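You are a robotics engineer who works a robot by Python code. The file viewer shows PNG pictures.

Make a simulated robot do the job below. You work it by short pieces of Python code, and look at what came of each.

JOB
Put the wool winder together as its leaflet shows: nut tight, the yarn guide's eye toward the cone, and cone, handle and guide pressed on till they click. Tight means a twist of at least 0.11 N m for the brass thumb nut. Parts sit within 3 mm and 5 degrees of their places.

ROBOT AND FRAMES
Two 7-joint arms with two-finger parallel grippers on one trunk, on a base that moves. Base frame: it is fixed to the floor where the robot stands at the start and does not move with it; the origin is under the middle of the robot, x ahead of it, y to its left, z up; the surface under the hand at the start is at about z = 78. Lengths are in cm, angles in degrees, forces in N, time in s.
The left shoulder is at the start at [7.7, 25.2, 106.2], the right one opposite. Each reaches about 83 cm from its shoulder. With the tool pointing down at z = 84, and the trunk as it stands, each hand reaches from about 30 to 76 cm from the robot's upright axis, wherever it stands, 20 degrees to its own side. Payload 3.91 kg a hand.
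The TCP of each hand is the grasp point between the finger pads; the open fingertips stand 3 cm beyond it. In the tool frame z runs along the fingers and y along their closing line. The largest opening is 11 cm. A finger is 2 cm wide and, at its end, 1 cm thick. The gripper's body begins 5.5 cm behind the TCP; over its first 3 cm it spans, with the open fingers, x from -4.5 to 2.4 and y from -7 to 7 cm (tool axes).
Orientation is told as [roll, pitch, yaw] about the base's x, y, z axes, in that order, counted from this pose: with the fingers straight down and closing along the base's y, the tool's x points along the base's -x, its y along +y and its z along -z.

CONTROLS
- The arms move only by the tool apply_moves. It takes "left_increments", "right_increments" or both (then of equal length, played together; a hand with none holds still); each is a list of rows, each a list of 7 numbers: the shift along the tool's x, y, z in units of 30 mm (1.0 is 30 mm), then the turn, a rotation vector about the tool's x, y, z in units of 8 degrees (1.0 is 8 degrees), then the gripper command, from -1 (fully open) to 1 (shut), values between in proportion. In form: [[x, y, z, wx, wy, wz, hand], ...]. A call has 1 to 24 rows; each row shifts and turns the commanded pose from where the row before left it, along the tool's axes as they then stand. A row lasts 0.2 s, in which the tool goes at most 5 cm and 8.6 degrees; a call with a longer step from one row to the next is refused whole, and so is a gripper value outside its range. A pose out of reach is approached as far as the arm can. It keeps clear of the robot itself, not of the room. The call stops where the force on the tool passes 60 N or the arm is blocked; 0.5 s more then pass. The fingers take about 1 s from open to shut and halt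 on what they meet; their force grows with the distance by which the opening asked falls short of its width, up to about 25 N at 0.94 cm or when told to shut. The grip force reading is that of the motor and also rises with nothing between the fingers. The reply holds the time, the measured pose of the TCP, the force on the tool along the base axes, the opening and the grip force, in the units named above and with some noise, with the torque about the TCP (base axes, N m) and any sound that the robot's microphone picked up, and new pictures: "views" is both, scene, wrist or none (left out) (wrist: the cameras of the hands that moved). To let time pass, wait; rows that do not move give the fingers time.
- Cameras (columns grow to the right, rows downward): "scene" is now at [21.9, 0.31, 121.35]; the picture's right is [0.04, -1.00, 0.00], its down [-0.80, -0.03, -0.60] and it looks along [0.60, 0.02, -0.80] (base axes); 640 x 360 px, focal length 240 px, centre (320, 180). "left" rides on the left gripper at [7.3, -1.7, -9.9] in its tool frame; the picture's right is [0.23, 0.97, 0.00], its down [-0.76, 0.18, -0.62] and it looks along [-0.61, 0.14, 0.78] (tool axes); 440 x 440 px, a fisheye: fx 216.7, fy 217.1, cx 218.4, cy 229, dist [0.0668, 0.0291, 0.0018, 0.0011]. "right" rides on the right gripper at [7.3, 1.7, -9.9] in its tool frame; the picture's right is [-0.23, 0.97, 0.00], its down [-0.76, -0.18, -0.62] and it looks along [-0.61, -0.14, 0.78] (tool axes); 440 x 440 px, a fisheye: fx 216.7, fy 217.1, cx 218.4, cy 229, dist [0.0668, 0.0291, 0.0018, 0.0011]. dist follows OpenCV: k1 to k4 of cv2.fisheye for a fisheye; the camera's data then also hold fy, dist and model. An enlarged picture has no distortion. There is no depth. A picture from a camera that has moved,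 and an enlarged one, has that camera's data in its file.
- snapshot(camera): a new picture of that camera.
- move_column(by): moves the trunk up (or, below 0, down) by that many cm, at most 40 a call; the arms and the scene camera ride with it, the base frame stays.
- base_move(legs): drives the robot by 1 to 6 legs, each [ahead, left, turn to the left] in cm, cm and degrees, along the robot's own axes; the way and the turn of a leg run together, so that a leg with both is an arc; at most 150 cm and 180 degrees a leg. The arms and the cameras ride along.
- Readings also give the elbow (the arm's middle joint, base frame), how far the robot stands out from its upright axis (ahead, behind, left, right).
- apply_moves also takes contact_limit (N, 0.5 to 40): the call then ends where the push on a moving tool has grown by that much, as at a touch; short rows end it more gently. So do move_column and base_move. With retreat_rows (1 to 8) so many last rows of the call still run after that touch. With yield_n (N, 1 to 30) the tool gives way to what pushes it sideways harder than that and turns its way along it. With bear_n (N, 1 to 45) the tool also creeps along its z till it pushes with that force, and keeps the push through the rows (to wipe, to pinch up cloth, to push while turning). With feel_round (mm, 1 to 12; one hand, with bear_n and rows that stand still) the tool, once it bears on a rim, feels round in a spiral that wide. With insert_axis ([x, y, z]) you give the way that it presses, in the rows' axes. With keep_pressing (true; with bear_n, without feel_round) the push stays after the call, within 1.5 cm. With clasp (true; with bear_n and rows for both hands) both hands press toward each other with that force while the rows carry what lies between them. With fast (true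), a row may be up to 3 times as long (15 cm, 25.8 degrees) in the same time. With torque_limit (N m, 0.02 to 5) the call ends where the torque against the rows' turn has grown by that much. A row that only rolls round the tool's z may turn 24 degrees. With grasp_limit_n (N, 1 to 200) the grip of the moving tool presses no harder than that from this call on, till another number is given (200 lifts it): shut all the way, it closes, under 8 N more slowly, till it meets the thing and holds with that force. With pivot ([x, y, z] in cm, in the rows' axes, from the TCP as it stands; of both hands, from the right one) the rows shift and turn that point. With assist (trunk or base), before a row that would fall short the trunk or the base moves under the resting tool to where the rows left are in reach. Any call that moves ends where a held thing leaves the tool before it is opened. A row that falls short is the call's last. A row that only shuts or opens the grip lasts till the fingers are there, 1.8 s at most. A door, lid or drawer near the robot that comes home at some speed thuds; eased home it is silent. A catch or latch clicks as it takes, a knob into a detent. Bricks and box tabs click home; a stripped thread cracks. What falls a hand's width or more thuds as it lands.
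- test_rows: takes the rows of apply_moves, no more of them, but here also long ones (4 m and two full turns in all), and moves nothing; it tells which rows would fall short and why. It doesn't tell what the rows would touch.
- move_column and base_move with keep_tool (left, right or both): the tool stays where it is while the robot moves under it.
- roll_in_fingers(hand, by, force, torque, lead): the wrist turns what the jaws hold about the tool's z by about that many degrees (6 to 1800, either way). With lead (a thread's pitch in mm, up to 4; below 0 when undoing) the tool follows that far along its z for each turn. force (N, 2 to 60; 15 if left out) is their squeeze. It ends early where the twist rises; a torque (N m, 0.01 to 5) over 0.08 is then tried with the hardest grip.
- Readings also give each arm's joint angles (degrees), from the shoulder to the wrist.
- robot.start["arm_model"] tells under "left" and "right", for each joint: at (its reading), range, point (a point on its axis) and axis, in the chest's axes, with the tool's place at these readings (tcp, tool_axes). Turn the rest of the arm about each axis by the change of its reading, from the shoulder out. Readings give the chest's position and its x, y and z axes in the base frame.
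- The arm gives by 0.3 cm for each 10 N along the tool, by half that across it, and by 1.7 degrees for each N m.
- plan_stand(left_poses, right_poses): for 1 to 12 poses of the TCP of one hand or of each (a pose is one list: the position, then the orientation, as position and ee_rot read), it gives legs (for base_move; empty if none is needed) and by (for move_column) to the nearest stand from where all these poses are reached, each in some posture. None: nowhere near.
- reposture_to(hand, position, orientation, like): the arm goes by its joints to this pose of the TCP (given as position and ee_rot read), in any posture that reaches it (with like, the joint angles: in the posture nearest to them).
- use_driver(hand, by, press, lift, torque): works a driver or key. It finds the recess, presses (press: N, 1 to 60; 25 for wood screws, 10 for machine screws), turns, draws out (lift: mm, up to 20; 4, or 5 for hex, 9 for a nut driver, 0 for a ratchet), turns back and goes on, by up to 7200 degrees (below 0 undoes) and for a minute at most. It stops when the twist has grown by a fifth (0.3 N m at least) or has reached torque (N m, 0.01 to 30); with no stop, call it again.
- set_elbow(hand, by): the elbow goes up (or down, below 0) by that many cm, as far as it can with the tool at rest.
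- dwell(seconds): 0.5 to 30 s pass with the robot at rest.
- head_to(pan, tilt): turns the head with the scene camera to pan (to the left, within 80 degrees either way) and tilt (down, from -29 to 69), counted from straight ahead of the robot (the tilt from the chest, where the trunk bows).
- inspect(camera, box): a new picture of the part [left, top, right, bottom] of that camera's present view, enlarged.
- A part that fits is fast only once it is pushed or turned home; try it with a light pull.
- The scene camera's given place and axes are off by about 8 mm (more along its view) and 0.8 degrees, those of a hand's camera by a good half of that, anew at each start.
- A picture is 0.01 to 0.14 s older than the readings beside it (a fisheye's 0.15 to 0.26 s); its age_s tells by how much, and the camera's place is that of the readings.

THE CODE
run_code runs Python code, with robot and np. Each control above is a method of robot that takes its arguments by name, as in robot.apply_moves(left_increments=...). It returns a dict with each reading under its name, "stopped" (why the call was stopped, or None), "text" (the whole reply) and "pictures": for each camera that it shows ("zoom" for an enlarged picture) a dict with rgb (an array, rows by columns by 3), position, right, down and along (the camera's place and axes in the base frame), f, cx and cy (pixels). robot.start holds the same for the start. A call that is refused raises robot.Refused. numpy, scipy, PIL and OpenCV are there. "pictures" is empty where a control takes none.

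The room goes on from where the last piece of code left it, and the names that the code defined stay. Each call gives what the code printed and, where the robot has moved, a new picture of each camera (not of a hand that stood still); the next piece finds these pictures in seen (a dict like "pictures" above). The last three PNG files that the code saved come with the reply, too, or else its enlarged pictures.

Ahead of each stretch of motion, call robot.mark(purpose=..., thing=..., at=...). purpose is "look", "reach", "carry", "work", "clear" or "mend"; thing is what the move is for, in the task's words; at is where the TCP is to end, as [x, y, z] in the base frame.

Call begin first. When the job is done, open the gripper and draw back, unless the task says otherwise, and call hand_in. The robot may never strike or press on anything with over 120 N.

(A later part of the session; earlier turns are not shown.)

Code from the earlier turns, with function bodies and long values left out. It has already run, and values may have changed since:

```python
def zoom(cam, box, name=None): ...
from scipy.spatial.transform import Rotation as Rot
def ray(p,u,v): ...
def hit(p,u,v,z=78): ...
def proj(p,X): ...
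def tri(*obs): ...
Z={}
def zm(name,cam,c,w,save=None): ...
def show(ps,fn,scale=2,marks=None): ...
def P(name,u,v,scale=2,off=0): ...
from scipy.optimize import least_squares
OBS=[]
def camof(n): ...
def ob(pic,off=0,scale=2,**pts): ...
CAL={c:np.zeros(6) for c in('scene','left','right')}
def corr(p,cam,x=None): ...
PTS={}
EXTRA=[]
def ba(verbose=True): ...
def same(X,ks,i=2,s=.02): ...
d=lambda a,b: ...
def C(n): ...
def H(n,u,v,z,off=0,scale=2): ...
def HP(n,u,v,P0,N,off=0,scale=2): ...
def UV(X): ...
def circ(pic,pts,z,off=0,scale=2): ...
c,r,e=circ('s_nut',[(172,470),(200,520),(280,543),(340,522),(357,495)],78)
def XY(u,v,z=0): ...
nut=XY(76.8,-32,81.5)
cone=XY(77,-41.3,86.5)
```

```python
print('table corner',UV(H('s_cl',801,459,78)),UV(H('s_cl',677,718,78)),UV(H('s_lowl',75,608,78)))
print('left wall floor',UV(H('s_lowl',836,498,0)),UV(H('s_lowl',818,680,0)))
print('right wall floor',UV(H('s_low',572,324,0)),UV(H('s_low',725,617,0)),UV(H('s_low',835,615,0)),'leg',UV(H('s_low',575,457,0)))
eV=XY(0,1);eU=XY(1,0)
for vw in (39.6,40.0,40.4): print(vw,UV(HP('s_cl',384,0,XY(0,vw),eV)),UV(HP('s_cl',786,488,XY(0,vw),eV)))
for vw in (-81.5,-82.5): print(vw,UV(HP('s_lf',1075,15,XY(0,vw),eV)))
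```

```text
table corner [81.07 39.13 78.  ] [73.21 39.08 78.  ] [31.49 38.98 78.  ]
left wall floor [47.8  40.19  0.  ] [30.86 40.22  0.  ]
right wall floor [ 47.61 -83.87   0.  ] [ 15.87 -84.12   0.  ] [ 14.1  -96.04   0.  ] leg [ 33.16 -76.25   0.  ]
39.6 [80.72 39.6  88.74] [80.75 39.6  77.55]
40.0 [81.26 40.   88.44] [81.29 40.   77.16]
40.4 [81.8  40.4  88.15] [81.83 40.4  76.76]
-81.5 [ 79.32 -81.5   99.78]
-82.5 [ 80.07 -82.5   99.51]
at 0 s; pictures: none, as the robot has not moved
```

```python
from scipy.spatial.transform import Slerp
from scipy.interpolate import PchipInterpolator
R0=np.diag([-1.,1,-1])
def RM(rpy): return Rot.from_euler('xyz',rpy,degrees=True).as_matrix()@R0
def RPY(R): return Rot.from_matrix(R@R0).as_euler('xyz',degrees=True)
ST=dict(robot.start); GRIP=dict(left=-1.,right=-1.)
def upd(r):
    for k,v in r.items():
        if k not in('pictures',): ST[k]=v
    return r
def pose(h): return np.array(ST[h+'_position'],float),RM(ST[h+'_ee_rot'])
def gw(w): return float(np.clip(1-2*w/11,-1,1))   # opening (cm) -> command
def asR(o): 
    o=np.array(o,float); return o if o.shape==(3,3) else RM(o)
def path(h,wps,v=4.0,w=7.5,n=None,start=None,ease=True):
    """wps: list of (pos, orientation|None, grip|None). smooth path -> list of (p,R,g)"""
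    p,R=pose(h) if start is None else start[:2]
    Ps=[np.array(p,float)];Rs=[R];Gs=[GRIP[h] if start is None else start[2]]
    for q in wps:
        Ps.append(np.array(q[0],float));Rs.append(Rs[-1] if len(q)<2 or q[1] is None else asR(q[1]));Gs.append(Gs[-1] if len(q)<3 or q[2] is None else q[2])
    d=[max(np.linalg.norm(Ps[i+1]-Ps[i])/v,np.degrees(Rot.from_matrix(Rs[i].T@Rs[i+1]).magnitude())/w,.05) for i in range(len(wps))]
    t=np.r_[0,np.cumsum(d)]
    fp=PchipInterpolator(t,np.array(Ps)) if len(t)>2 else (lambda s:np.array([np.interp(s,t,np.array(Ps)[:,i]) for i in range(3)]).T)
    fr=Slerp(t,Rot.from_matrix(np.array(Rs)))
    N=n or max(1,int(np.ceil(t[-1]+(1.5 if ease and t[-1]>1.5 else 0))))
    while True:
        wgt=np.ones(N)
        if ease and N>=4: wgt[0]=.5;wgt[-1]=.3;wgt[-2]=.7
        s=np.clip(np.cumsum(wgt)/wgt.sum()*t[-1],0,t[-1])
        out=list(zip(fp(s),fr(s).as_matrix(),np.interp(s,t,Gs)))
        rows=torows(out,Ps[0],Rs[0])
        A=np.array(rows)
        if (np.linalg.norm(A[:,:3],axis=1)*3).max()<4.9 and (np.linalg.norm(A[:,3:6],axis=1)*8).max()<8.5: return rows
        N+=1
def torows(seq,p,R):
    rows=[]
    for q,Q,g in seq:
        rows.append([*map(float,R.T@(q-p)/3),*map(float,Rot.from_matrix(R.T@Q).as_rotvec(degrees=True)/8),float(np.clip(g,-1,1))]);p,R=q,Q
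    return rows
def brief(r,hs):
    s='t=%s stopped=%s'%(r.get('clock'),r['stopped'])
    for h in hs:
        s+='\n %s p%s o%s F%s T%s w%s gf%s\n   q%s el%s'%(h,*[r.get(h+'_'+k) for k in('position','ee_rot','wrist_force','ft_torque','width','grip_force','joint angles','elbow')])
    known=('left_','right_','clock','trunk travel','robot x','stands out','chest','head pan')
    ex=[l for l in r['text'].split('\n') if l and not l.startswith(known)]
    print(s,*ex,sep='\n ')
def run(left=None,right=None,quiet=False,**kw):
    rows={h:x for h,x in(('left',left),('right',right)) if x is not None}
    N=max(len(x) for x in rows.values())
    rows={h:x+[[0]*6+[x[-1][6]]]*(N-len(x)) for h,x in rows.items()}
    k=int(np.ceil(N/24)); m=int(np.ceil(N/k))
    for i in range(0,N,m):
        r=upd(robot.apply_moves(**{h+'_increments':x[i:i+m] for h,x in rows.items()},**kw))
        for h,x in rows.items(): GRIP[h]=x[i:i+m][-1][6]
        if r['stopped']: break
    if not quiet: brief(r,rows)
    return r
def test(left=None,right=None):
    r=robot.test_rows(**{h+'_increments':x for h,x in(('left',left),('right',right)) if x is not None}); print(r['text']); return r
pin=PTS['pin'];hole=PTS['hole']
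yaw_w=np.degrees(np.arctan2(-(hole-pin)[0],(hole-pin)[1]));print(yaw_w)
rows=path('left',[([43.6,-7,97],[0,0,yaw_w],gw(5)),([pin[0],pin[1],87],None,gw(3.2))])
print(len(rows)); r=test(left=rows); print(r.keys())
rows=path('left',[([43.6,-7,97],[0,0,yaw_w],gw(5)),([pin[0],pin[1],82.5],None,gw(3.2)),([43,-8,88],None,None),([38.5,5.5,88],[0,0,11.3],None),([38.5,5.5,83.5],[0,0,11.3],None)])
print(len(rows)); r=test(left=rows)
```

```text
-2.811690562587989
9
every row is in reach
dict_keys(['stopped', 'text', 'every row is in reach', 'pictures'])
18
every row is in reach
at 0 s; pictures: scene
```

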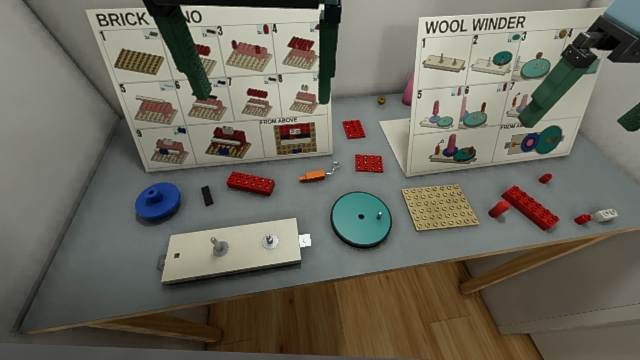

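```python
robot.mark(purpose='reach',thing='crank wheel',at=[43.8,-11.2,82.5])
rows=path('left',[([43.6,-7,97],[0,0,yaw_w],gw(5)),([pin[0],pin[1],86.5],None,gw(3.2))])
r=run(left=rows)
show([zm('l2_a','left',(220,150),200),zm('r2_a','right',(365,200),150)],'a.png',marks=[PTS['pin'],PTS['hole']])
```

```text
t=2.5 stopped=None
 left p[43.57, -11.41, 86.46] o[0.1, 0.2, -2.9] F[0.1, 0.2, -0.4] T[0.01, 0.01, -0.03] w3.23 gf0.1
   q[127.7, -5.4, -96.4, 84.9, 96.0, -83.7, 86.8] el[40.47, 19.06, 108.47]
 left joints allow a turn about the tool's z of: [250.0, -80.0]
at 2 s; pictures: scene, left, a.png
```

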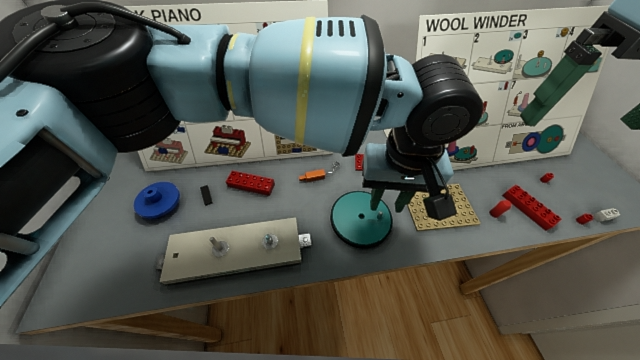

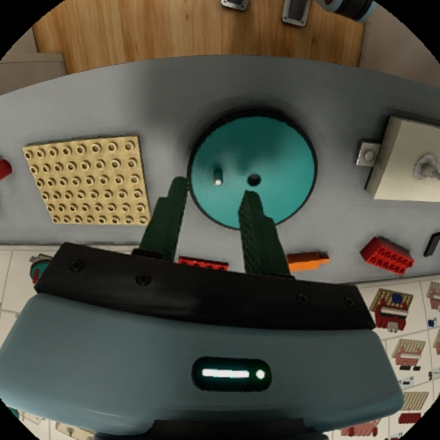

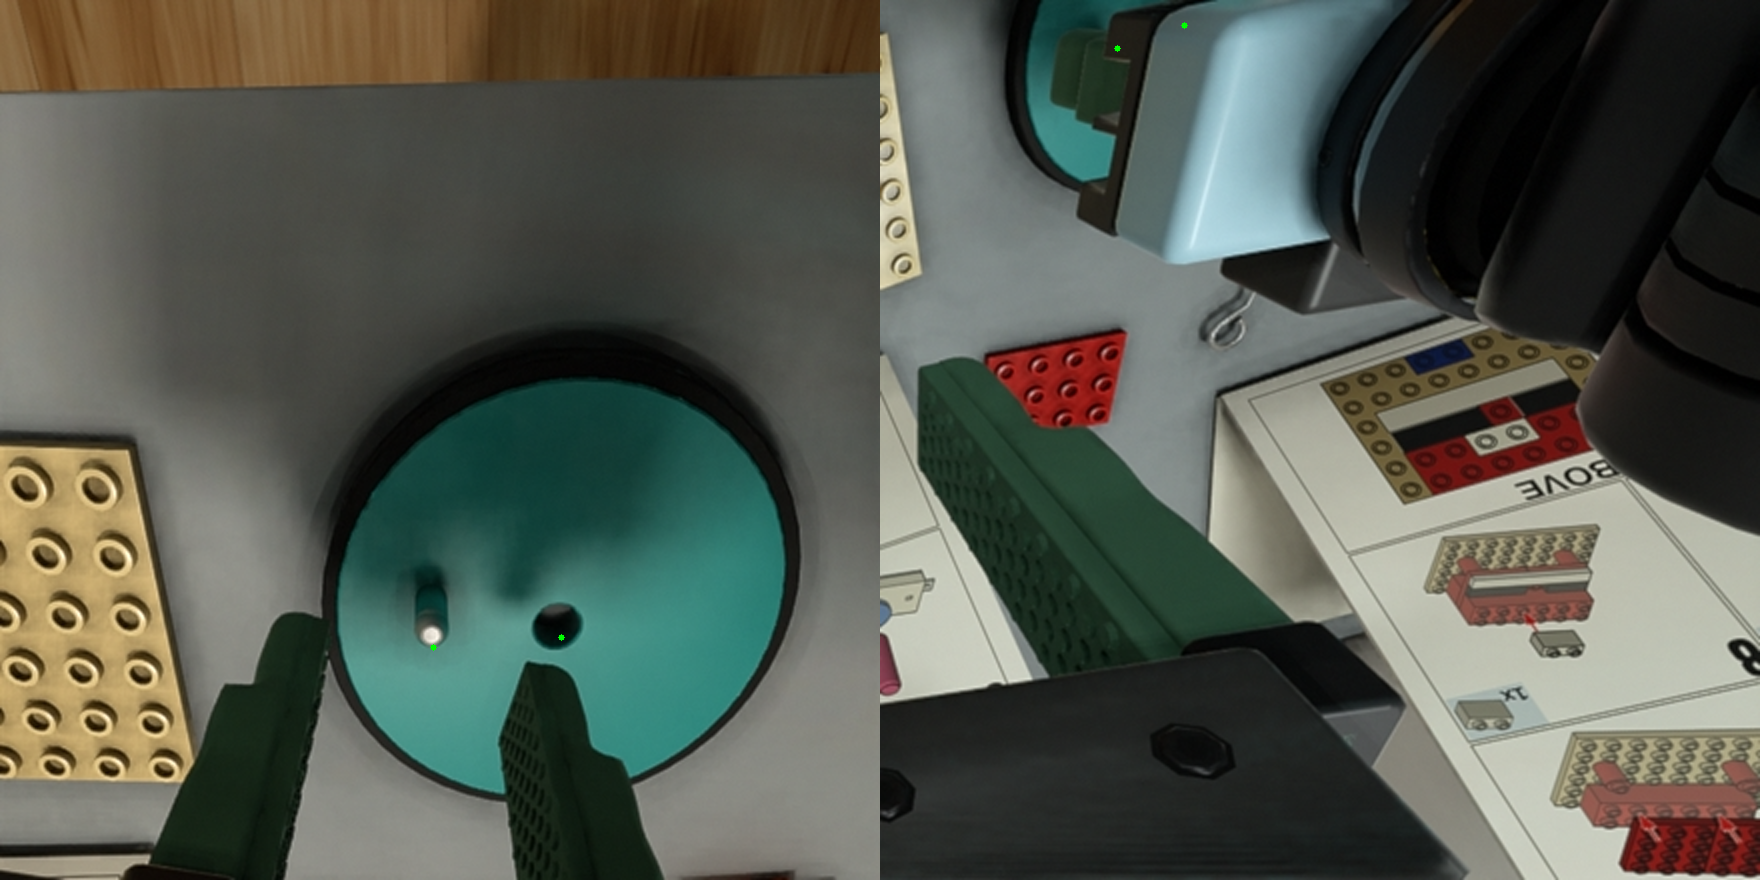

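```python
print(r['text'])
_show=show
def show(names,fn,scale=2,marks=None):
    ps=[]
    for p in names:
        n=[k for k in Z if Z[k] is p][0] if isinstance(p,dict) else p
        ps.append(C(n))
    _show(ps,fn,scale,marks)
allp=lambda:[v for v in PTS.values()]
zm('l2_b','left',(236,180),74); zm('l2_t','left',(88,180),140); zm('l2_p','left',(385,165),110)
show(['l2_b','l2_t'],'a.png')
show(['l2_p',zm('r2_b','right',(350,120),180)],'b.png')
show([zm('s2_h','scene',(410,170),200)],'c.png')
```

```text
clock: 2.5
left_position: [43.57, -11.41, 86.46]
left_ee_rot: [0.1, 0.2, -2.9]
left_wrist_force: [0.1, 0.2, -0.4]
left_ft_torque: [0.01, 0.01, -0.03]
left_width: 3.23
left_grip_force: 0.1
left_joint angles: [127.7, -5.4, -96.4, 84.9, 96.0, -83.7, 86.8]
left_elbow: [40.47, 19.06, 108.47]
right_position: [44.91, -29.92, 105.32]
right_ee_rot: [0.0, 0.0, -0.1]
right_wrist_force: [-0.1, 0.3, -0.2]
right_ft_torque: [0.01, 0.0, 0.0]
right_width: 10.99
right_grip_force: 0.0
right_joint angles: [6.7, 132.9, 39.1, 109.8, 127.5, -82.4, 41.1]
right_elbow: [20.23, -48.0, 126.92]
left joints allow a turn about the tool's z of: [250.0, -80.0]
trunk travel left (down, up): [-32.5, 18.9]
robot x, y, heading: [-0.33, -0.37, 0.1]
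stands out: [50.2, 31.2, 31.2, 56.4]
chest position: [6.05, 0.04, 106.99]
chest axes: [[0.8439, 0.0, -0.5365], [0.0, 1.0, 0.0], [0.5365, 0.0, 0.8439]]
head pan, tilt: [2.2, 53.1]
at 2 s; pictures: a.png, b.png, c.png
```

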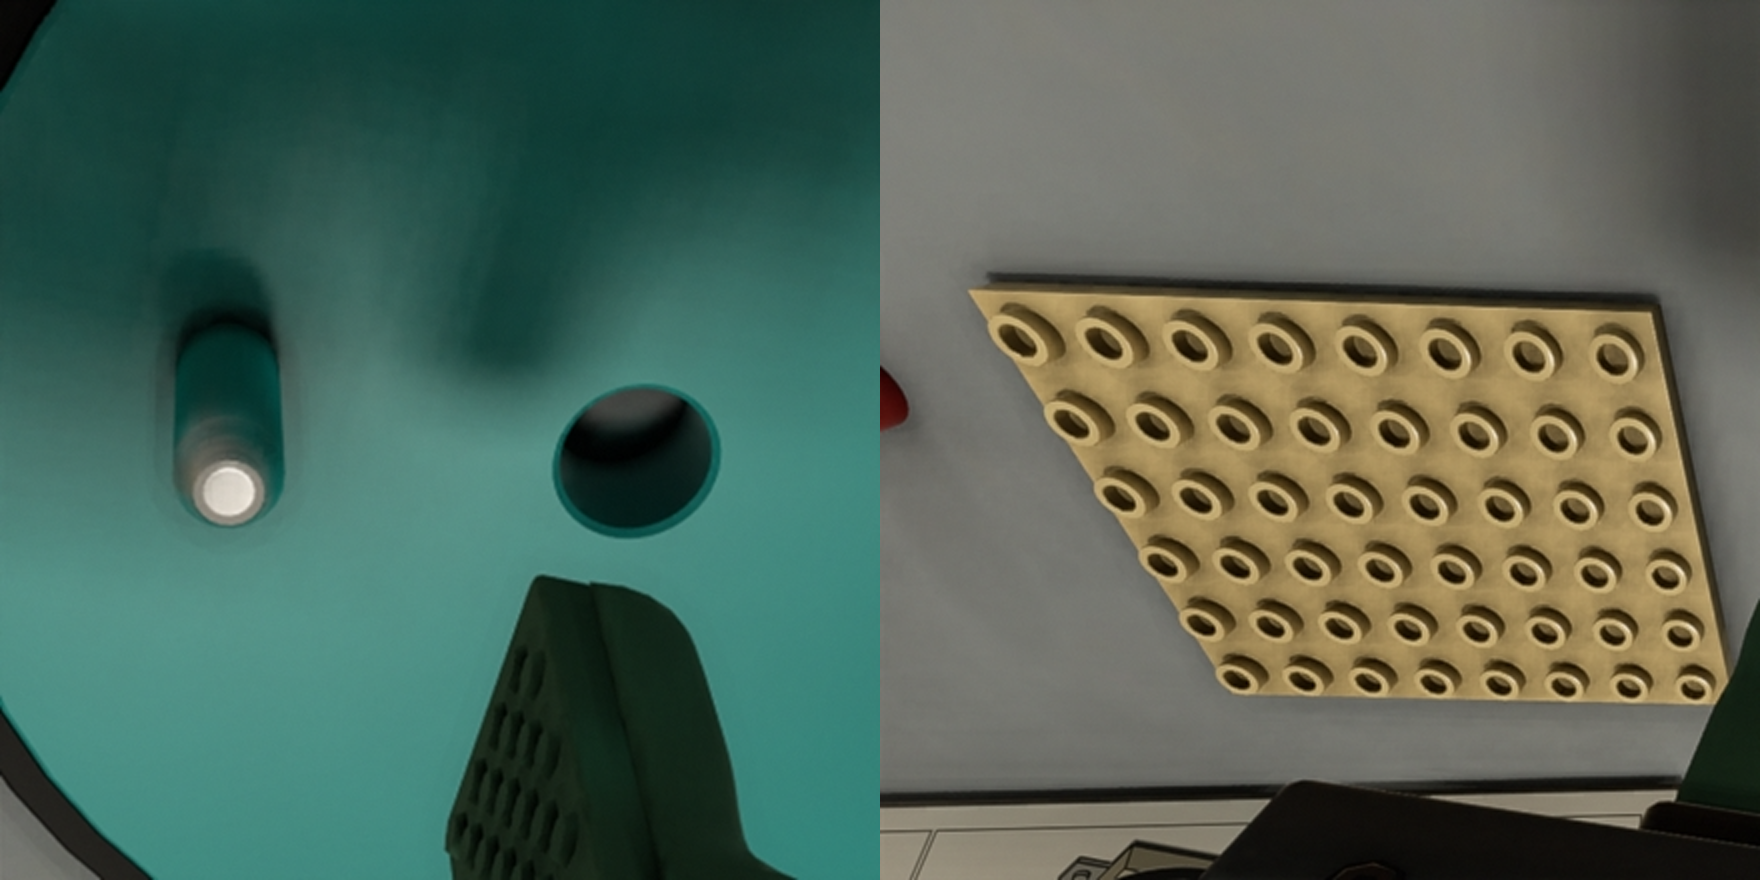

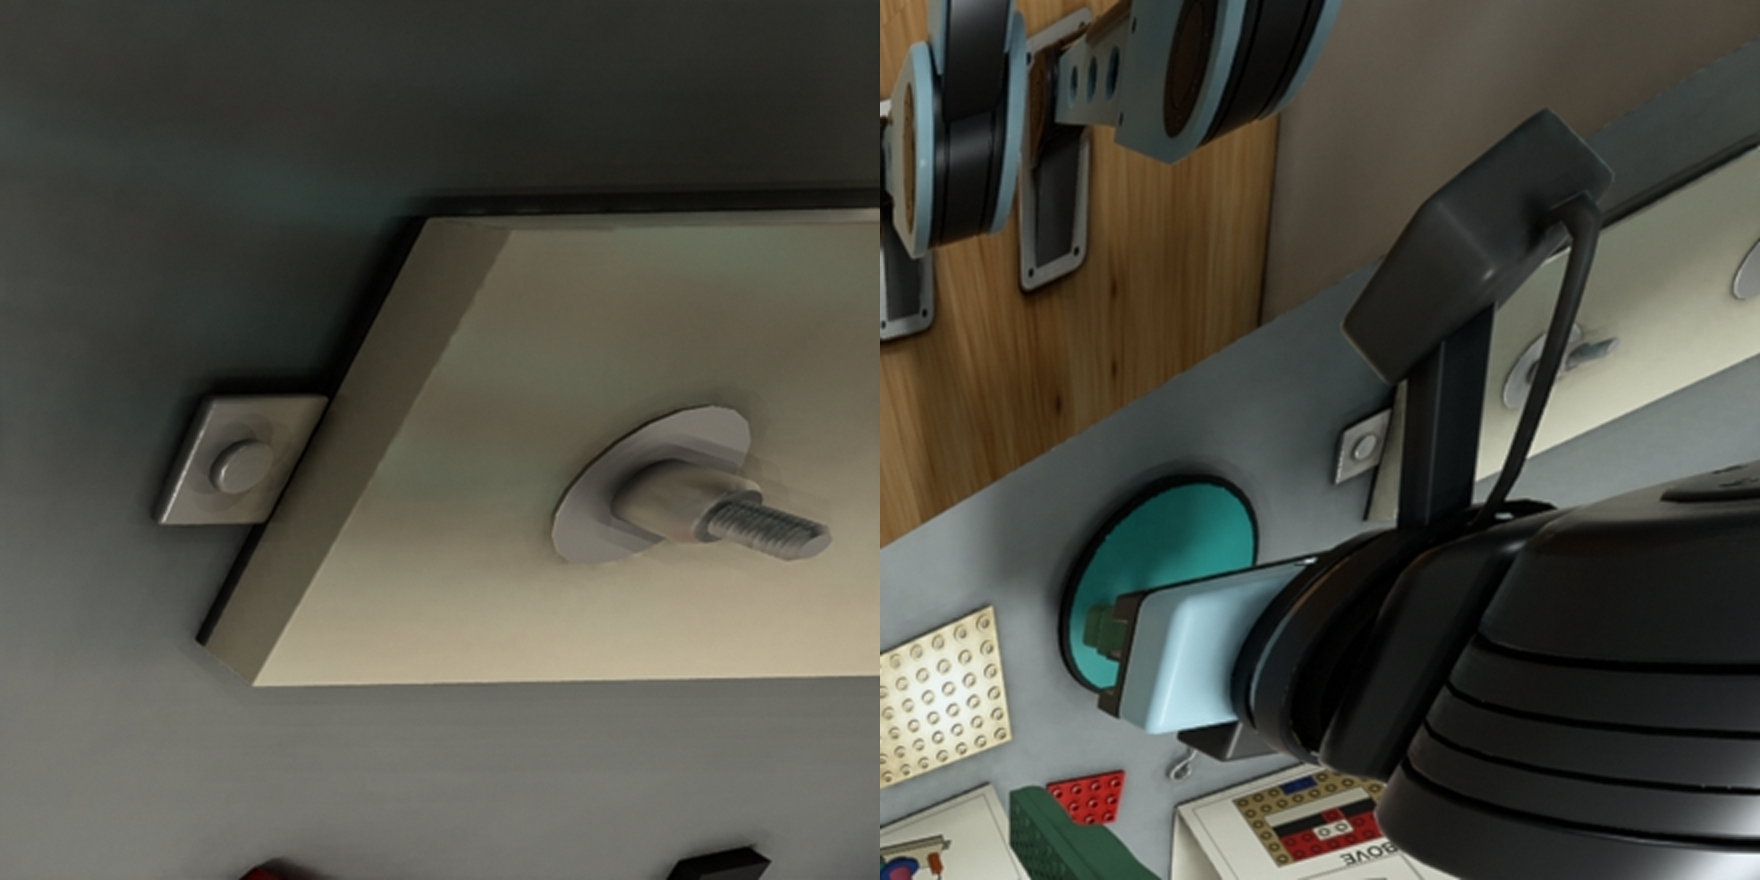

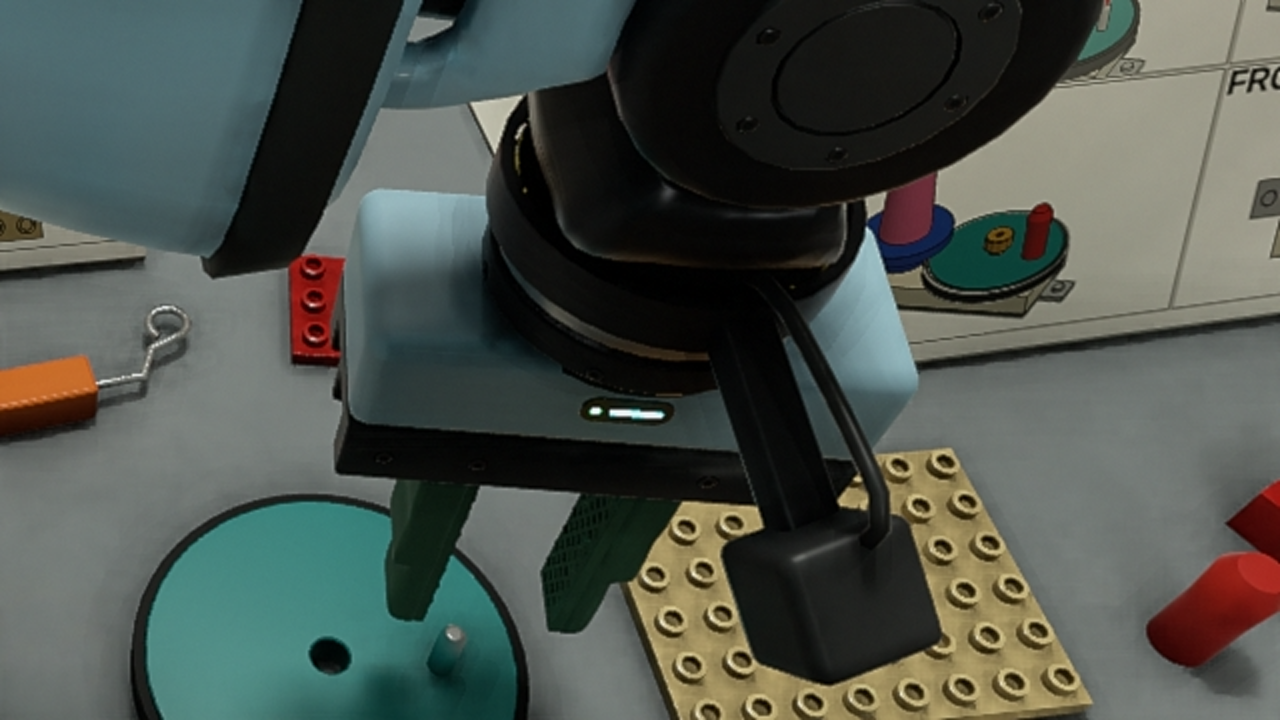

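```python
ob('l2_b',pin=(229,491),hole=(637,461))
ob('l2_t',880,tanC=(969,290),tanD=(1652,312),sC=(1016,338),sD=(1614,356),sA=(1694,686),sB=(1236,678))
ob('l2_p',c3=(512,231),c2=(253,686),post2top=(809,546),w2=(651,484),bolt=(246,468))
ob('s2_h',hole=(330,654),pin=(454,634),sB=(943,461),sC=(1062,678))
ba(['hole','pin','post2top','w2','post1top','w1','sq','blue','c1','c2','c3','c4'])
def T2B(h,X,st=None):
    p,R=pose(h) if st is None else st; return p+np.atleast_2d(X)@R.T
w=ST['left_width']
tips=T2B('left',[[x,y*w/2,3] for x in(-1,0,1) for y in(-1,1)])
zm('l2_f','left',(215,195),110)
show(['l2_f'],'a.png',3,marks=[tips,PTS['pin'],PTS['hole']])
show(['s2_h'],'b.png',2,marks=[tips,PTS['pin'],PTS['hole']])
```

```text
scene [ 0.29  0.28  0.22 -0.69  0.88 -0.19] [0.19 0.2  0.24 0.14 0.12 0.13]
left [-0.01  0.2  -0.23 -0.36  0.32  0.21] [0.18 0.18 0.24 0.12 0.12 0.11]
right [ 0.1  -0.07  0.12 -0.02  0.05  0.07] [0.19 0.18 0.24 0.16 0.13 0.15]
rms 0.4806612667852889 bad []
blue [45.54 31.96 82.88] [0.3  0.22 0.26]
c1 [38.35 26.66 80.16] [0.28 0.19 0.21]
c2 [42.74  4.65 80.16] [0.26 0.19 0.21]
c3 [34.97  3.1  80.16] [0.25 0.19 0.21]
c4 [30.56 25.09 80.17] [0.28 0.19 0.21]
hole [43.93 -7.88 79.35] [0.24 0.19 0.2 ]
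pin [ 43.77 -11.16  81.29] [0.24 0.19 0.2 ]
post1top [36.26 17.09 84.49] [0.27 0.2  0.27]
post2top [37.9   8.77 82.86] [0.26 0.19 0.21]
sq [34.78 24.24 80.17] [0.28 0.19 0.21]
w1 [36.17 17.03 80.3 ] [0.27 0.19 0.22]
w2 [37.81  8.75 80.3 ] [0.26 0.19 0.21]
at 2 s; pictures: a.png, b.png
```

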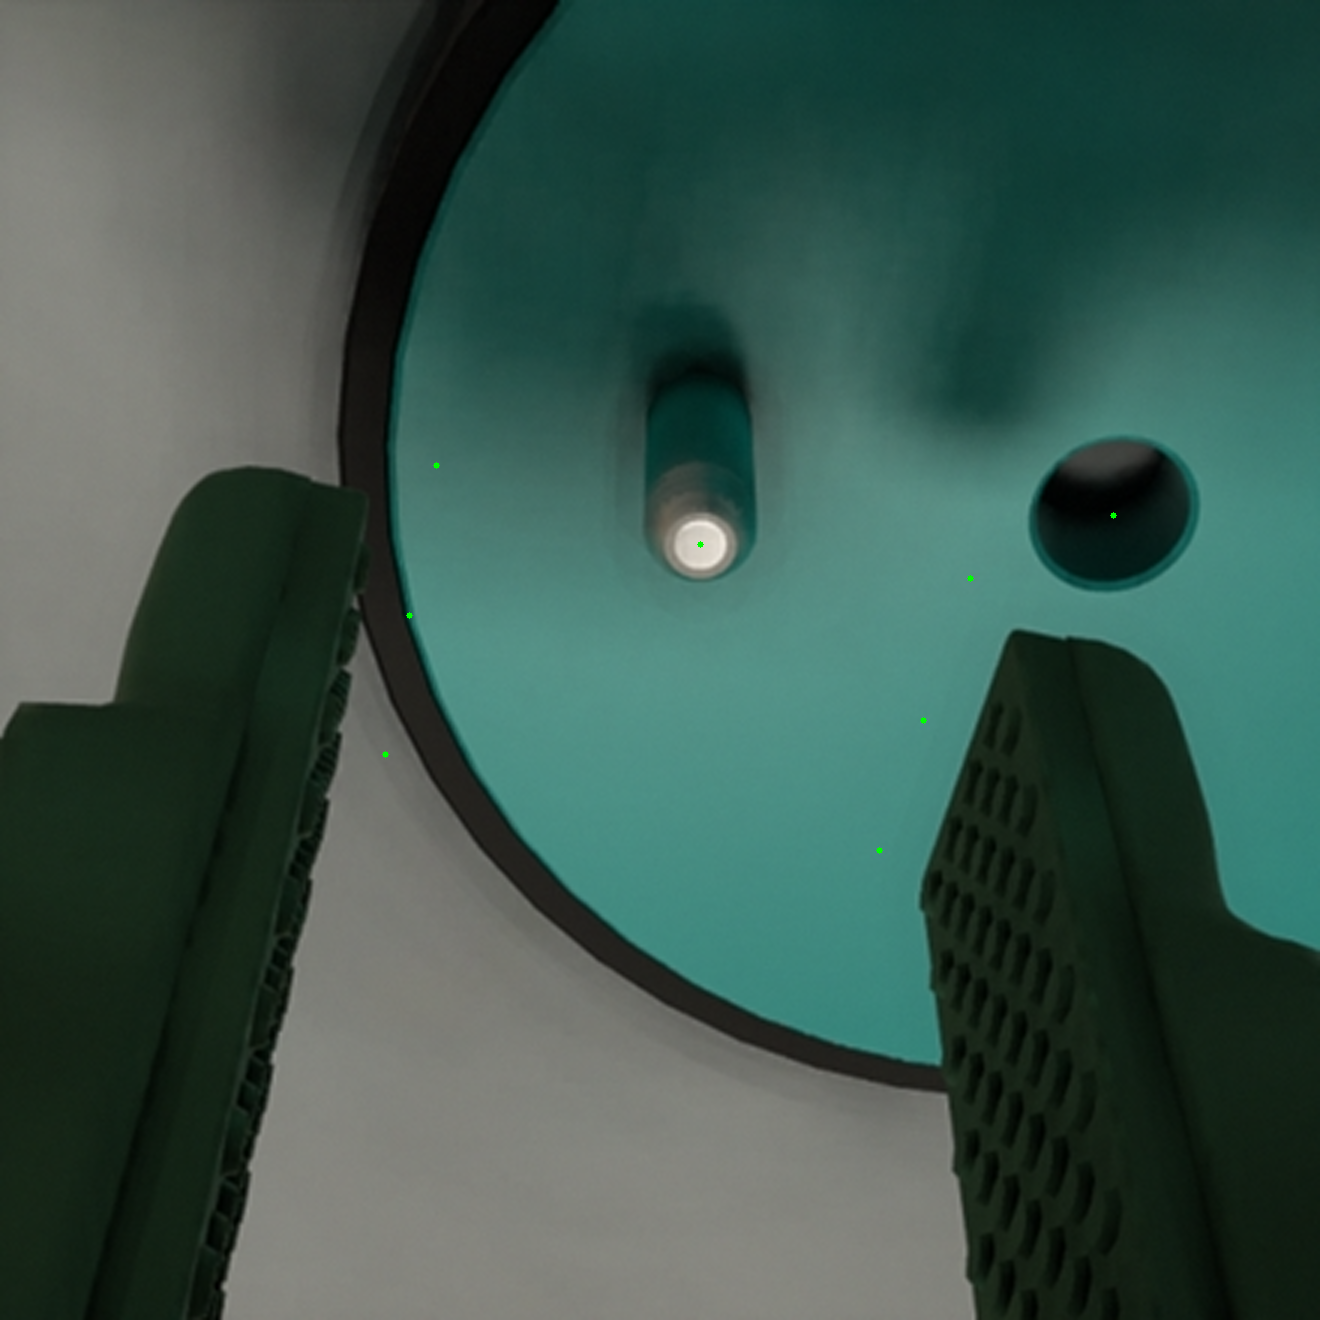

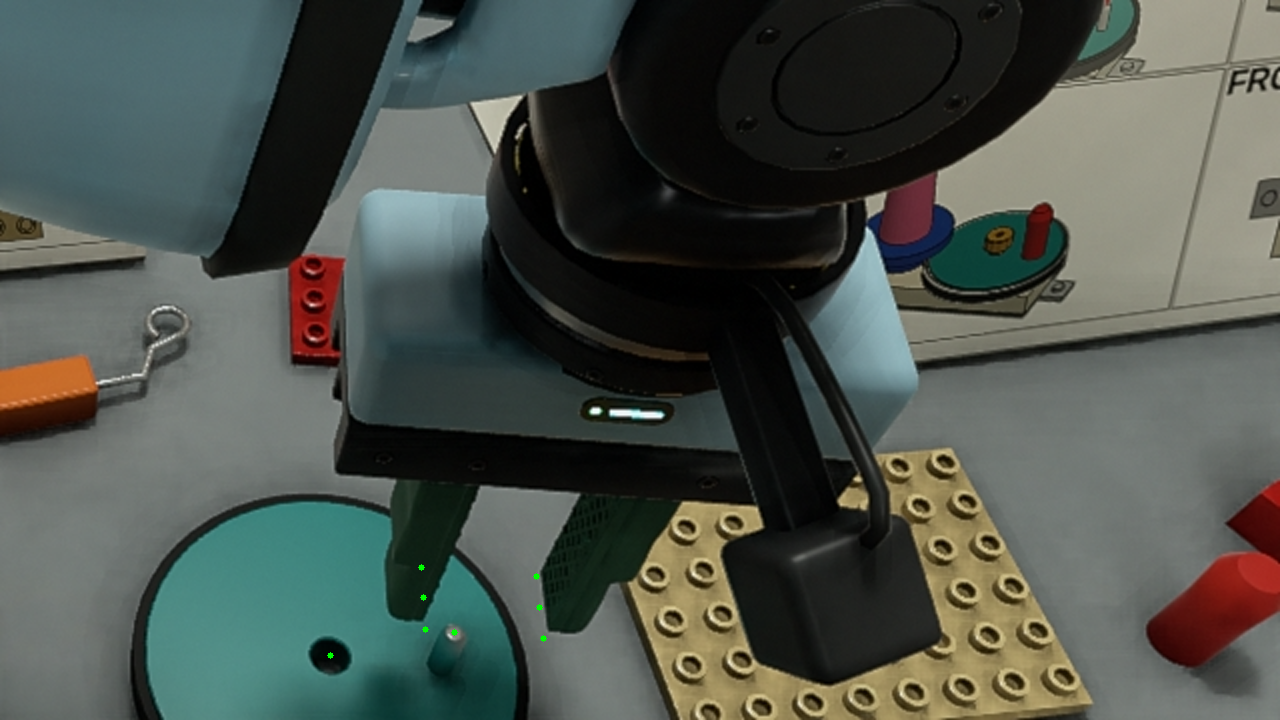

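```python
r=upd(robot.snapshot(camera='left')); print(r['text'], r['pictures']['left']['age_s'])
zm('l2_g','left',(215,195),110)
w=ST['left_width']
tips=T2B('left',[[x,y*w/2,3] for x in(-1,0,1) for y in(-1,1)])
show(['l2_g'],'a.png',3,marks=[tips,PTS['pin'],PTS['hole']])
print(Z['l2_g']['position'],Z['l2_f']['position'],Z['l2_g']['age_s'])
```

```text
taken 0.234
[ 36.2  -12.65  96.39] [ 36.2  -12.65  96.39] 0.234
at 2 s; pictures: a.png
```

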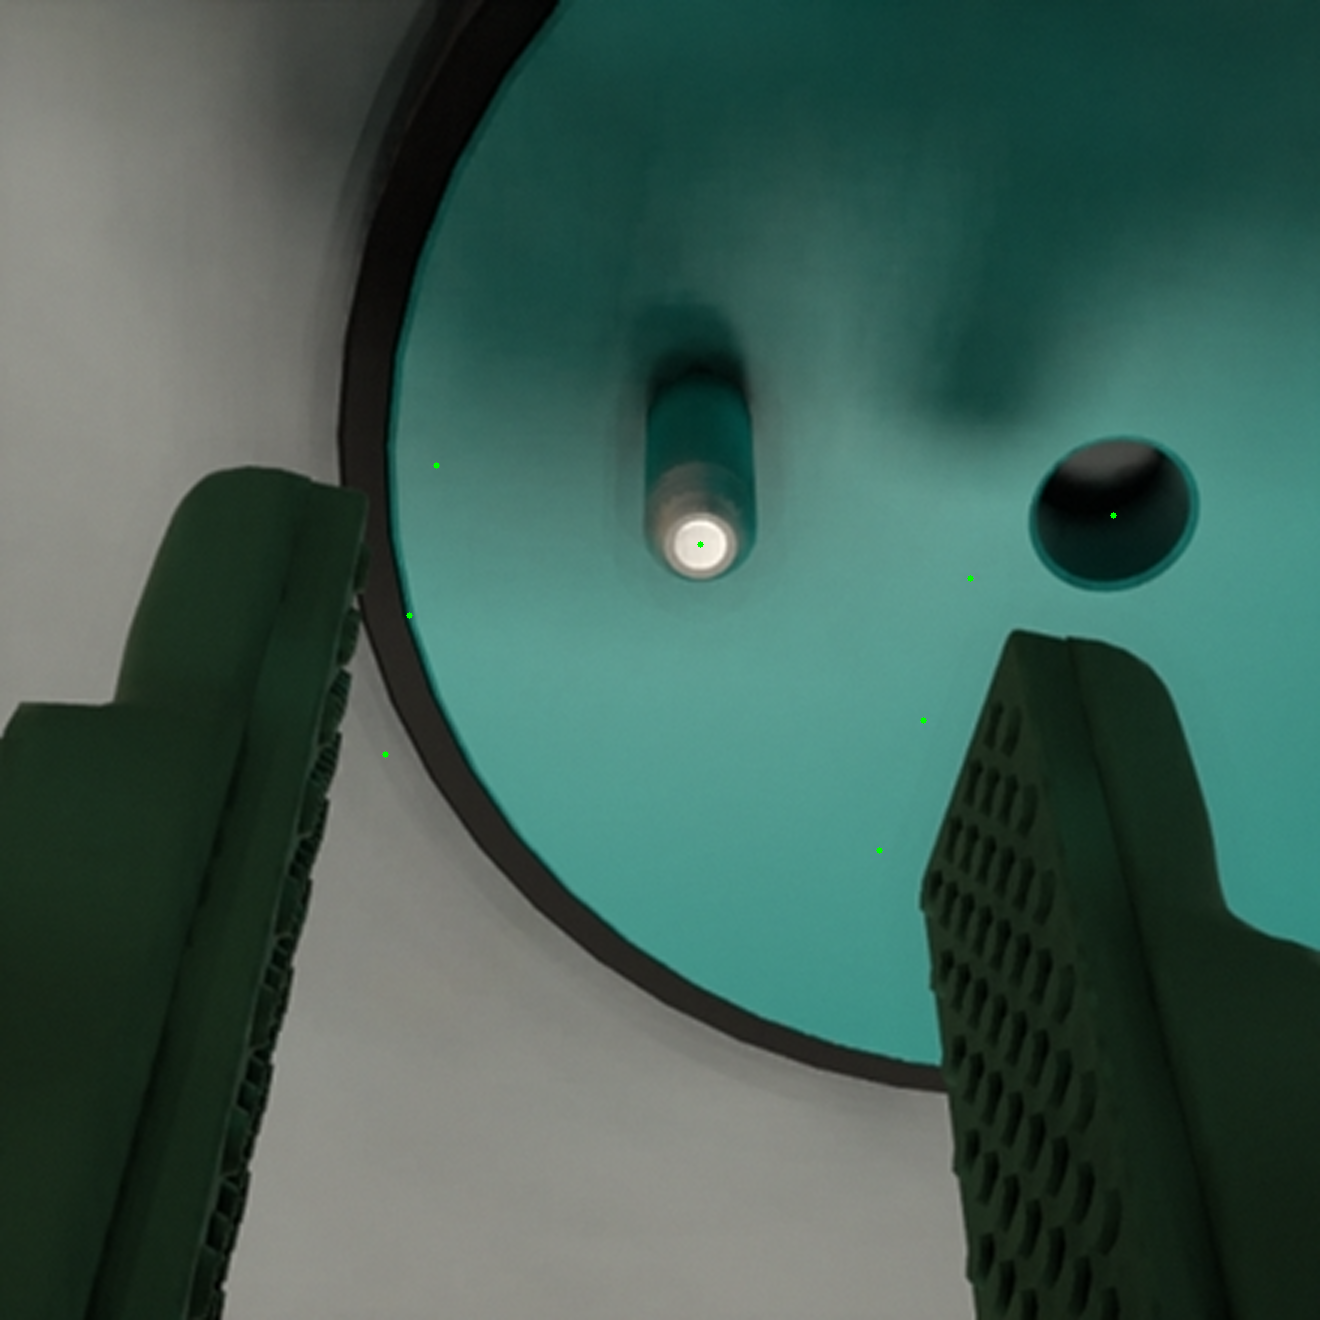

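```python
zm('r2_f1','right',(128,222),80); zm('r2_f2','right',(318,190),80)
tips=T2B('right',[[x,y*10.99/2,3] for x in(-1,0,1) for y in(-1,1)])
show(['r2_f1','r2_f2'],'a.png',2,marks=[tips])
zm('s2_rf','scene',(570,105),130)
show(['s2_rf'],'b.png',2,marks=[tips])
```

```text
at 2 s; pictures: a.png, b.png
```

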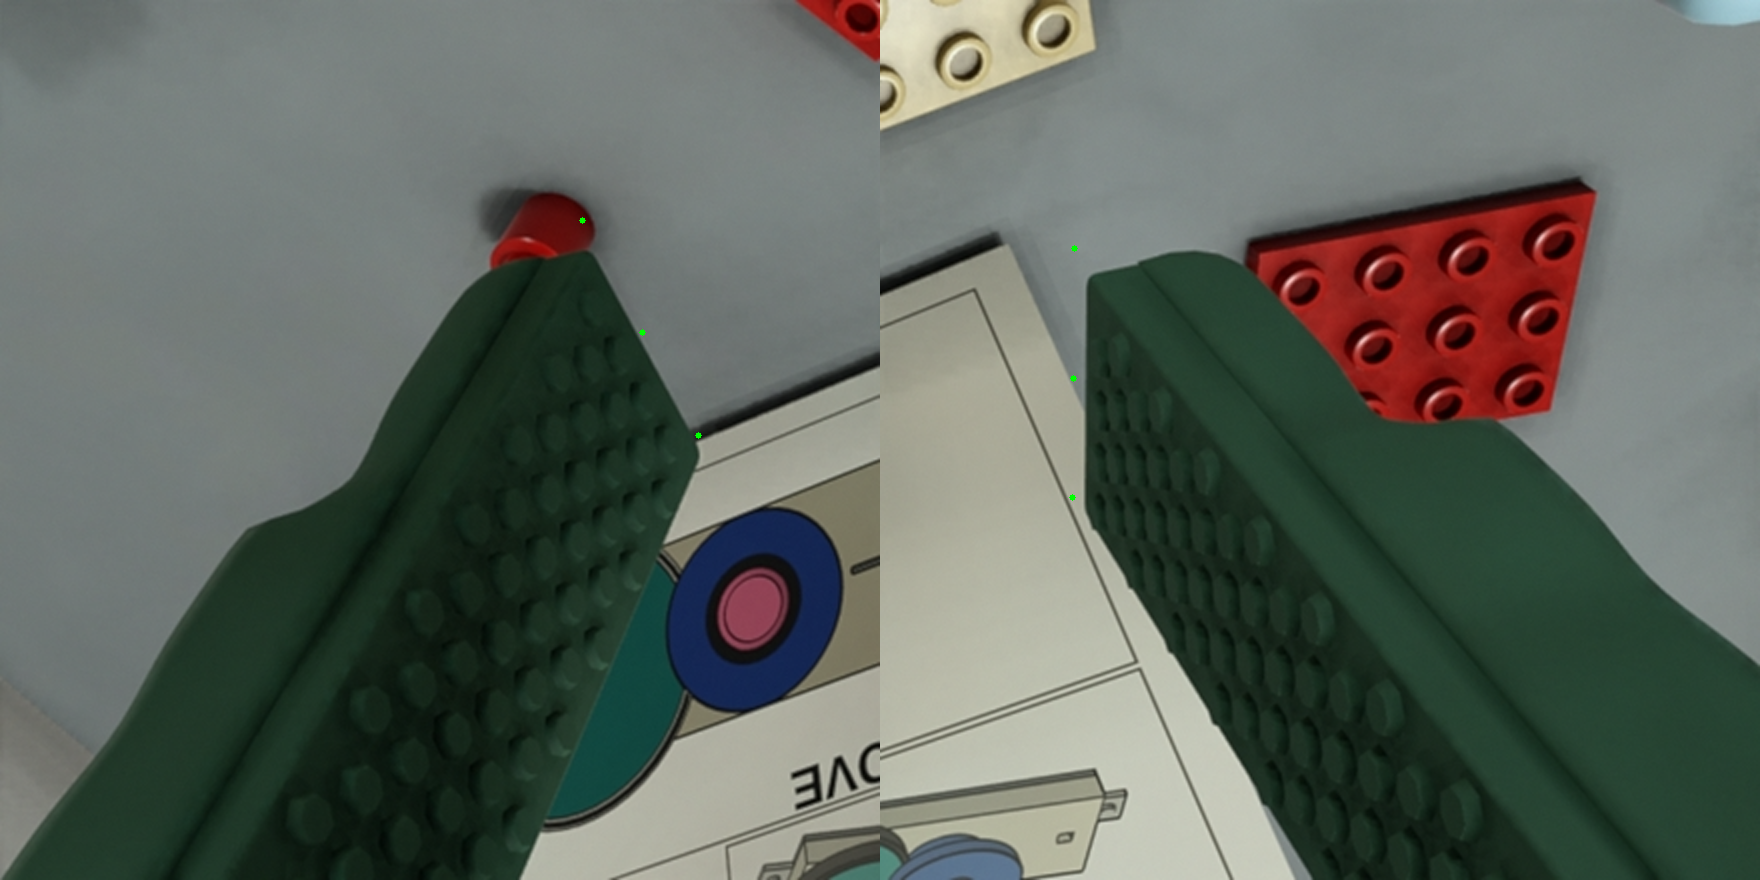

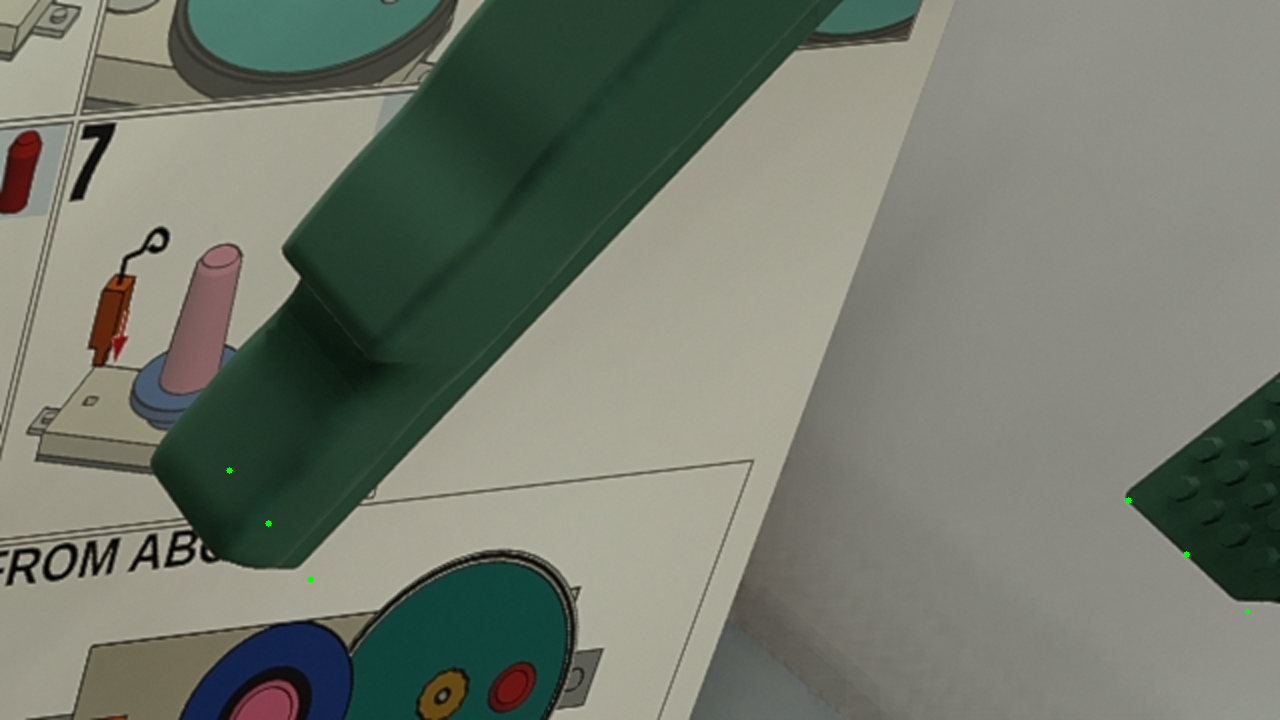

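```python
TOBS=[] # (pic, tool pose, sx, sy, u, v, width, width sigma)
def tob(pic,h,pts,off=0,scale=2,w=None,sw=.03):
    st=pose(h); w=ST[h+'_width'] if w is None else w
    for sx,sy,u,v in pts: TOBS.append((pic,st,sx,sy,(u-off+.5)/scale-.5,(v+.5)/scale-.5,w,sw))
tob('r2_f1','right',[(1,-1,590,252),(-1,-1,699,457)]); tob('r2_f2','right',[(1,1,1089,276),(-1,1,1087,515)],880)
tob('s2_rf','right',[(1,1,298,568),(-1,-1,1126,494),(1,-1,1237,600)])
tob('l2_f','left',[(1,-1,367,492),(1,1,1014,630),(-1,1,920,900)],scale=3,sw=1)
tob('s2_h','left',[(1,1,422,619),(1,-1,548,631),(-1,-1,541,570)],sw=.3)
FING=np.array([1.,0.,3.])
def ba(verbose=True):
    global FING
    names=sorted({o[0] for o in OBS if sum(1 for q in OBS if q[0]==o[0])>1})
    obs=[o for o in OBS if o[0] in names]
    X0=[PTS[n] if n in PTS else tri(*[(corr(Z[o[1]],camof(o[1])),o[2],o[3]) for o in obs if o[0]==n])[0] for n in names]
    tp=sorted({o[0] for o in TOBS}); n3=18+3*len(names)
    x0=np.r_[CAL['scene'],CAL['left'],CAL['right'],np.ravel(X0),FING,np.zeros(len(tp))]
    pics=sorted({o[1] for o in obs}|set(tp))
    def f(x):
        c=dict(scene=x[:6],left=x[6:12],right=x[12:18]); X=dict(zip(names,x[18:n3].reshape(-1,3)))
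        cp={n:corr(Z[n],camof(n),c[camof(n)]) for n in pics}
        r=[]
        for k,pic,u,v in obs:
            p=cp[pic]; d=np.linalg.norm(X[k]-p['position'])
            r+=list((proj(p,X[k])[0]-[u,v])/np.hypot(0.8,0.02/d*p['f']))
        a,dd,zt=x[n3:n3+3]; dw=dict(zip(tp,x[n3+3:]))
        for pic,(p0,R),sx,sy,u,v,w,sw in TOBS:
            p=cp[pic]; Y=p0+R@[sx*a,sy*((w+dw[pic])/2+dd),zt]; d=np.linalg.norm(Y-p['position'])
            r+=list((proj(p,Y)[0]-[u,v])/np.hypot(0.8,0.03/d*p['f']))
        r+=[dw[t]/[o[7] for o in TOBS if o[0]==t][0] for t in tp]+[(a-1)/.1,dd/.1,(zt-2.97)/.06]
        r+=list(c['scene']/[.45,.45,.8,.5,.5,.5])+list(c['left']/[.27,.27,.45,.3,.3,.3])+list(c['right']/[.27,.27,.45,.3,.3,.3])
        for e in EXTRA: r+=list(np.ravel(e(X)))
        return np.array(r)
    s=least_squares(f,x0,loss='soft_l1',f_scale=2)
    x=s.x; CAL.update(scene=x[:6],left=x[6:12],right=x[12:18]); PTS.update(zip(names,x[18:n3].reshape(-1,3))); FING=x[n3:n3+3]
    r=f(x); cov=np.linalg.inv(s.jac.T@s.jac); sd=np.sqrt(np.diag(cov))
    if verbose:
        for i,c in enumerate(CAL): print(c,CAL[c],sd[6*i:6*i+6])
        print('fing',FING,x[n3+3:],'res',r[2*len(obs):2*len(obs)+2*len(TOBS)].round(1))
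        print('rms',np.sqrt(np.mean(r[:2*len(obs)]**2)),'bad',[(o[0],o[1],r[2*i:2*i+2].round(1)) for i,o in enumerate(obs) if np.hypot(*r[2*i:2*i+2])>2.5])
        for i,n in enumerate(names):
            if verbose is True or n in verbose: print(n,PTS[n],sd[18+3*i:21+3*i])
EXTRA.append(lambda X: np.r_[(X['post1top']-X['w1'])[:2]/.03,(X['post2top']-X['w2'])[:2]/.03])
ba(['hole','pin','post2top','w2','post1top','w1','sq','blue','tanA','c1'])
```

```text
scene [ 0.24  0.37  0.04 -0.8   0.88 -0.23] [0.07 0.08 0.06 0.08 0.09 0.06]
left [ 0.04  0.03 -0.41 -0.34  0.37  0.2 ] [0.02 0.04 0.06 0.07 0.07 0.06]
right [ 0.02 -0.2  -0.01  0.07  0.12  0.07] [0.03 0.04 0.07 0.08 0.09 0.06]
fing [0.97 0.07 2.97] [ 0.59  0.01  0.01  0.11 -0.02] res [-0.2 -0.6  0.4 -0.3 -0.1  0.5 -0.4  0.2 -0.4 -0.2 -0.6 -0.6  1.3  0.  -0.3  0.5 -0.3  0.1  0.3 -2.4 -0.9  0.5 -0.4 -0.4 -0.5 -0.2]
rms 0.4877536516598997 bad []
blue [45.26 31.99 82.92] [0.1  0.13 0.17]
c1 [38.07 26.69 80.21] [0.08 0.06 0.08]
hole [43.68 -7.85 79.37] [0.04 0.02 0.08]
pin [ 43.53 -11.14  81.31] [0.03 0.02 0.08]
post1top [35.94 17.06 84.67] [0.06 0.05 0.13]
post2top [37.62  8.79 82.9 ] [0.05 0.04 0.07]
sq [34.5  24.27 80.21] [0.07 0.06 0.08]
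tanA [ 50.95 -17.12  78.63] [0.05 0.04 0.08]
w1 [35.92 17.07 80.33] [0.06 0.05 0.1 ]
w2 [37.56  8.79 80.34] [0.05 0.04 0.08]
at 2 s; pictures: none, as the robot has not moved
```

```python
pin=PTS['pin'].copy();hole=PTS['hole'].copy()
yaw_w=np.degrees(np.arctan2(-(hole-pin)[0],(hole-pin)[1]))
tgt=[pin[0],pin[1],82.65]
rows=path('left',[(tgt,[0,0,yaw_w],gw(2.2))],v=1.2)
r=run(left=rows); print(tgt,yaw_w)
```

```text
t=4.2 stopped=None
 left p[43.66, -10.97, 82.77] o[0.1, -0.2, -2.8] F[-0.7, -0.3, 0.0] T[0.0, 0.02, -0.02] w2.25 gf0.0
   q[124.3, -4.9, -99.0, 85.5, 92.4, -81.1, 87.2] el[40.77, 19.48, 106.44]
 left joints allow a turn about the tool's z of: [260.0, -80.0]
[np.float64(43.528890169638395), np.float64(-11.13982951686434), 82.65] -2.6999729177468956
at 4 s; pictures: scene, left
```

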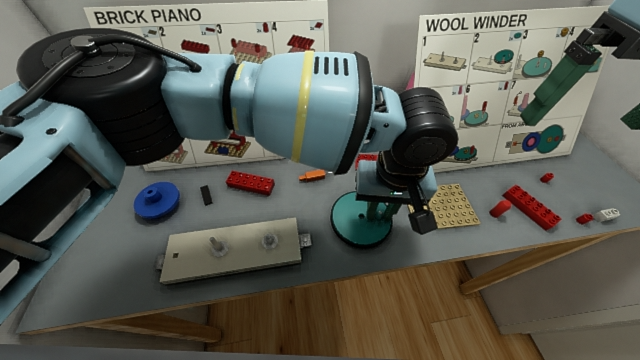

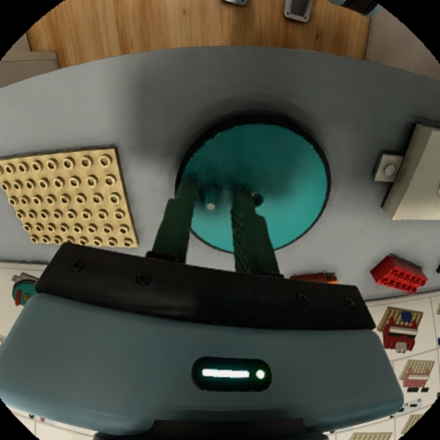

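```python
def nudge(h,d,g=None,n=1,rot=None):
    p,R=pose(h); g=GRIP[h] if g is None else g
    rv=np.zeros(3) if rot is None else R.T@np.array(rot,float)/8/n
    return [[*map(float,R.T@np.array(d,float)/3/n),*map(float,rv),g]]*n
def hold(h,g=None,n=1): return [[0,0,0,0,0,0,GRIP[h] if g is None else g]]*n
rows=nudge('left',[-.11,-.16,-.2],gw(1.5))+hold('left',1.0)
r=run(left=rows)
zm('l3_b','left',(236,190),90); show(['l3_b'],'a.png',2,marks=[PTS['pin'],PTS['hole']])
```

```text
t=5.0 stopped=None
 left p[43.57, -11.11, 82.65] o[0.0, -0.2, -2.8] F[0.1, 1.1, 3.6] T[0.04, -0.07, -0.03] w0.69 gf25.1
   q[124.1, -5.3, -99.8, 85.0, 92.5, -80.3, 87.2] el[40.69, 19.35, 106.87]
 left joints allow a turn about the tool's z of: [260.0, -80.0]
at 5 s; pictures: scene, left, a.png
```

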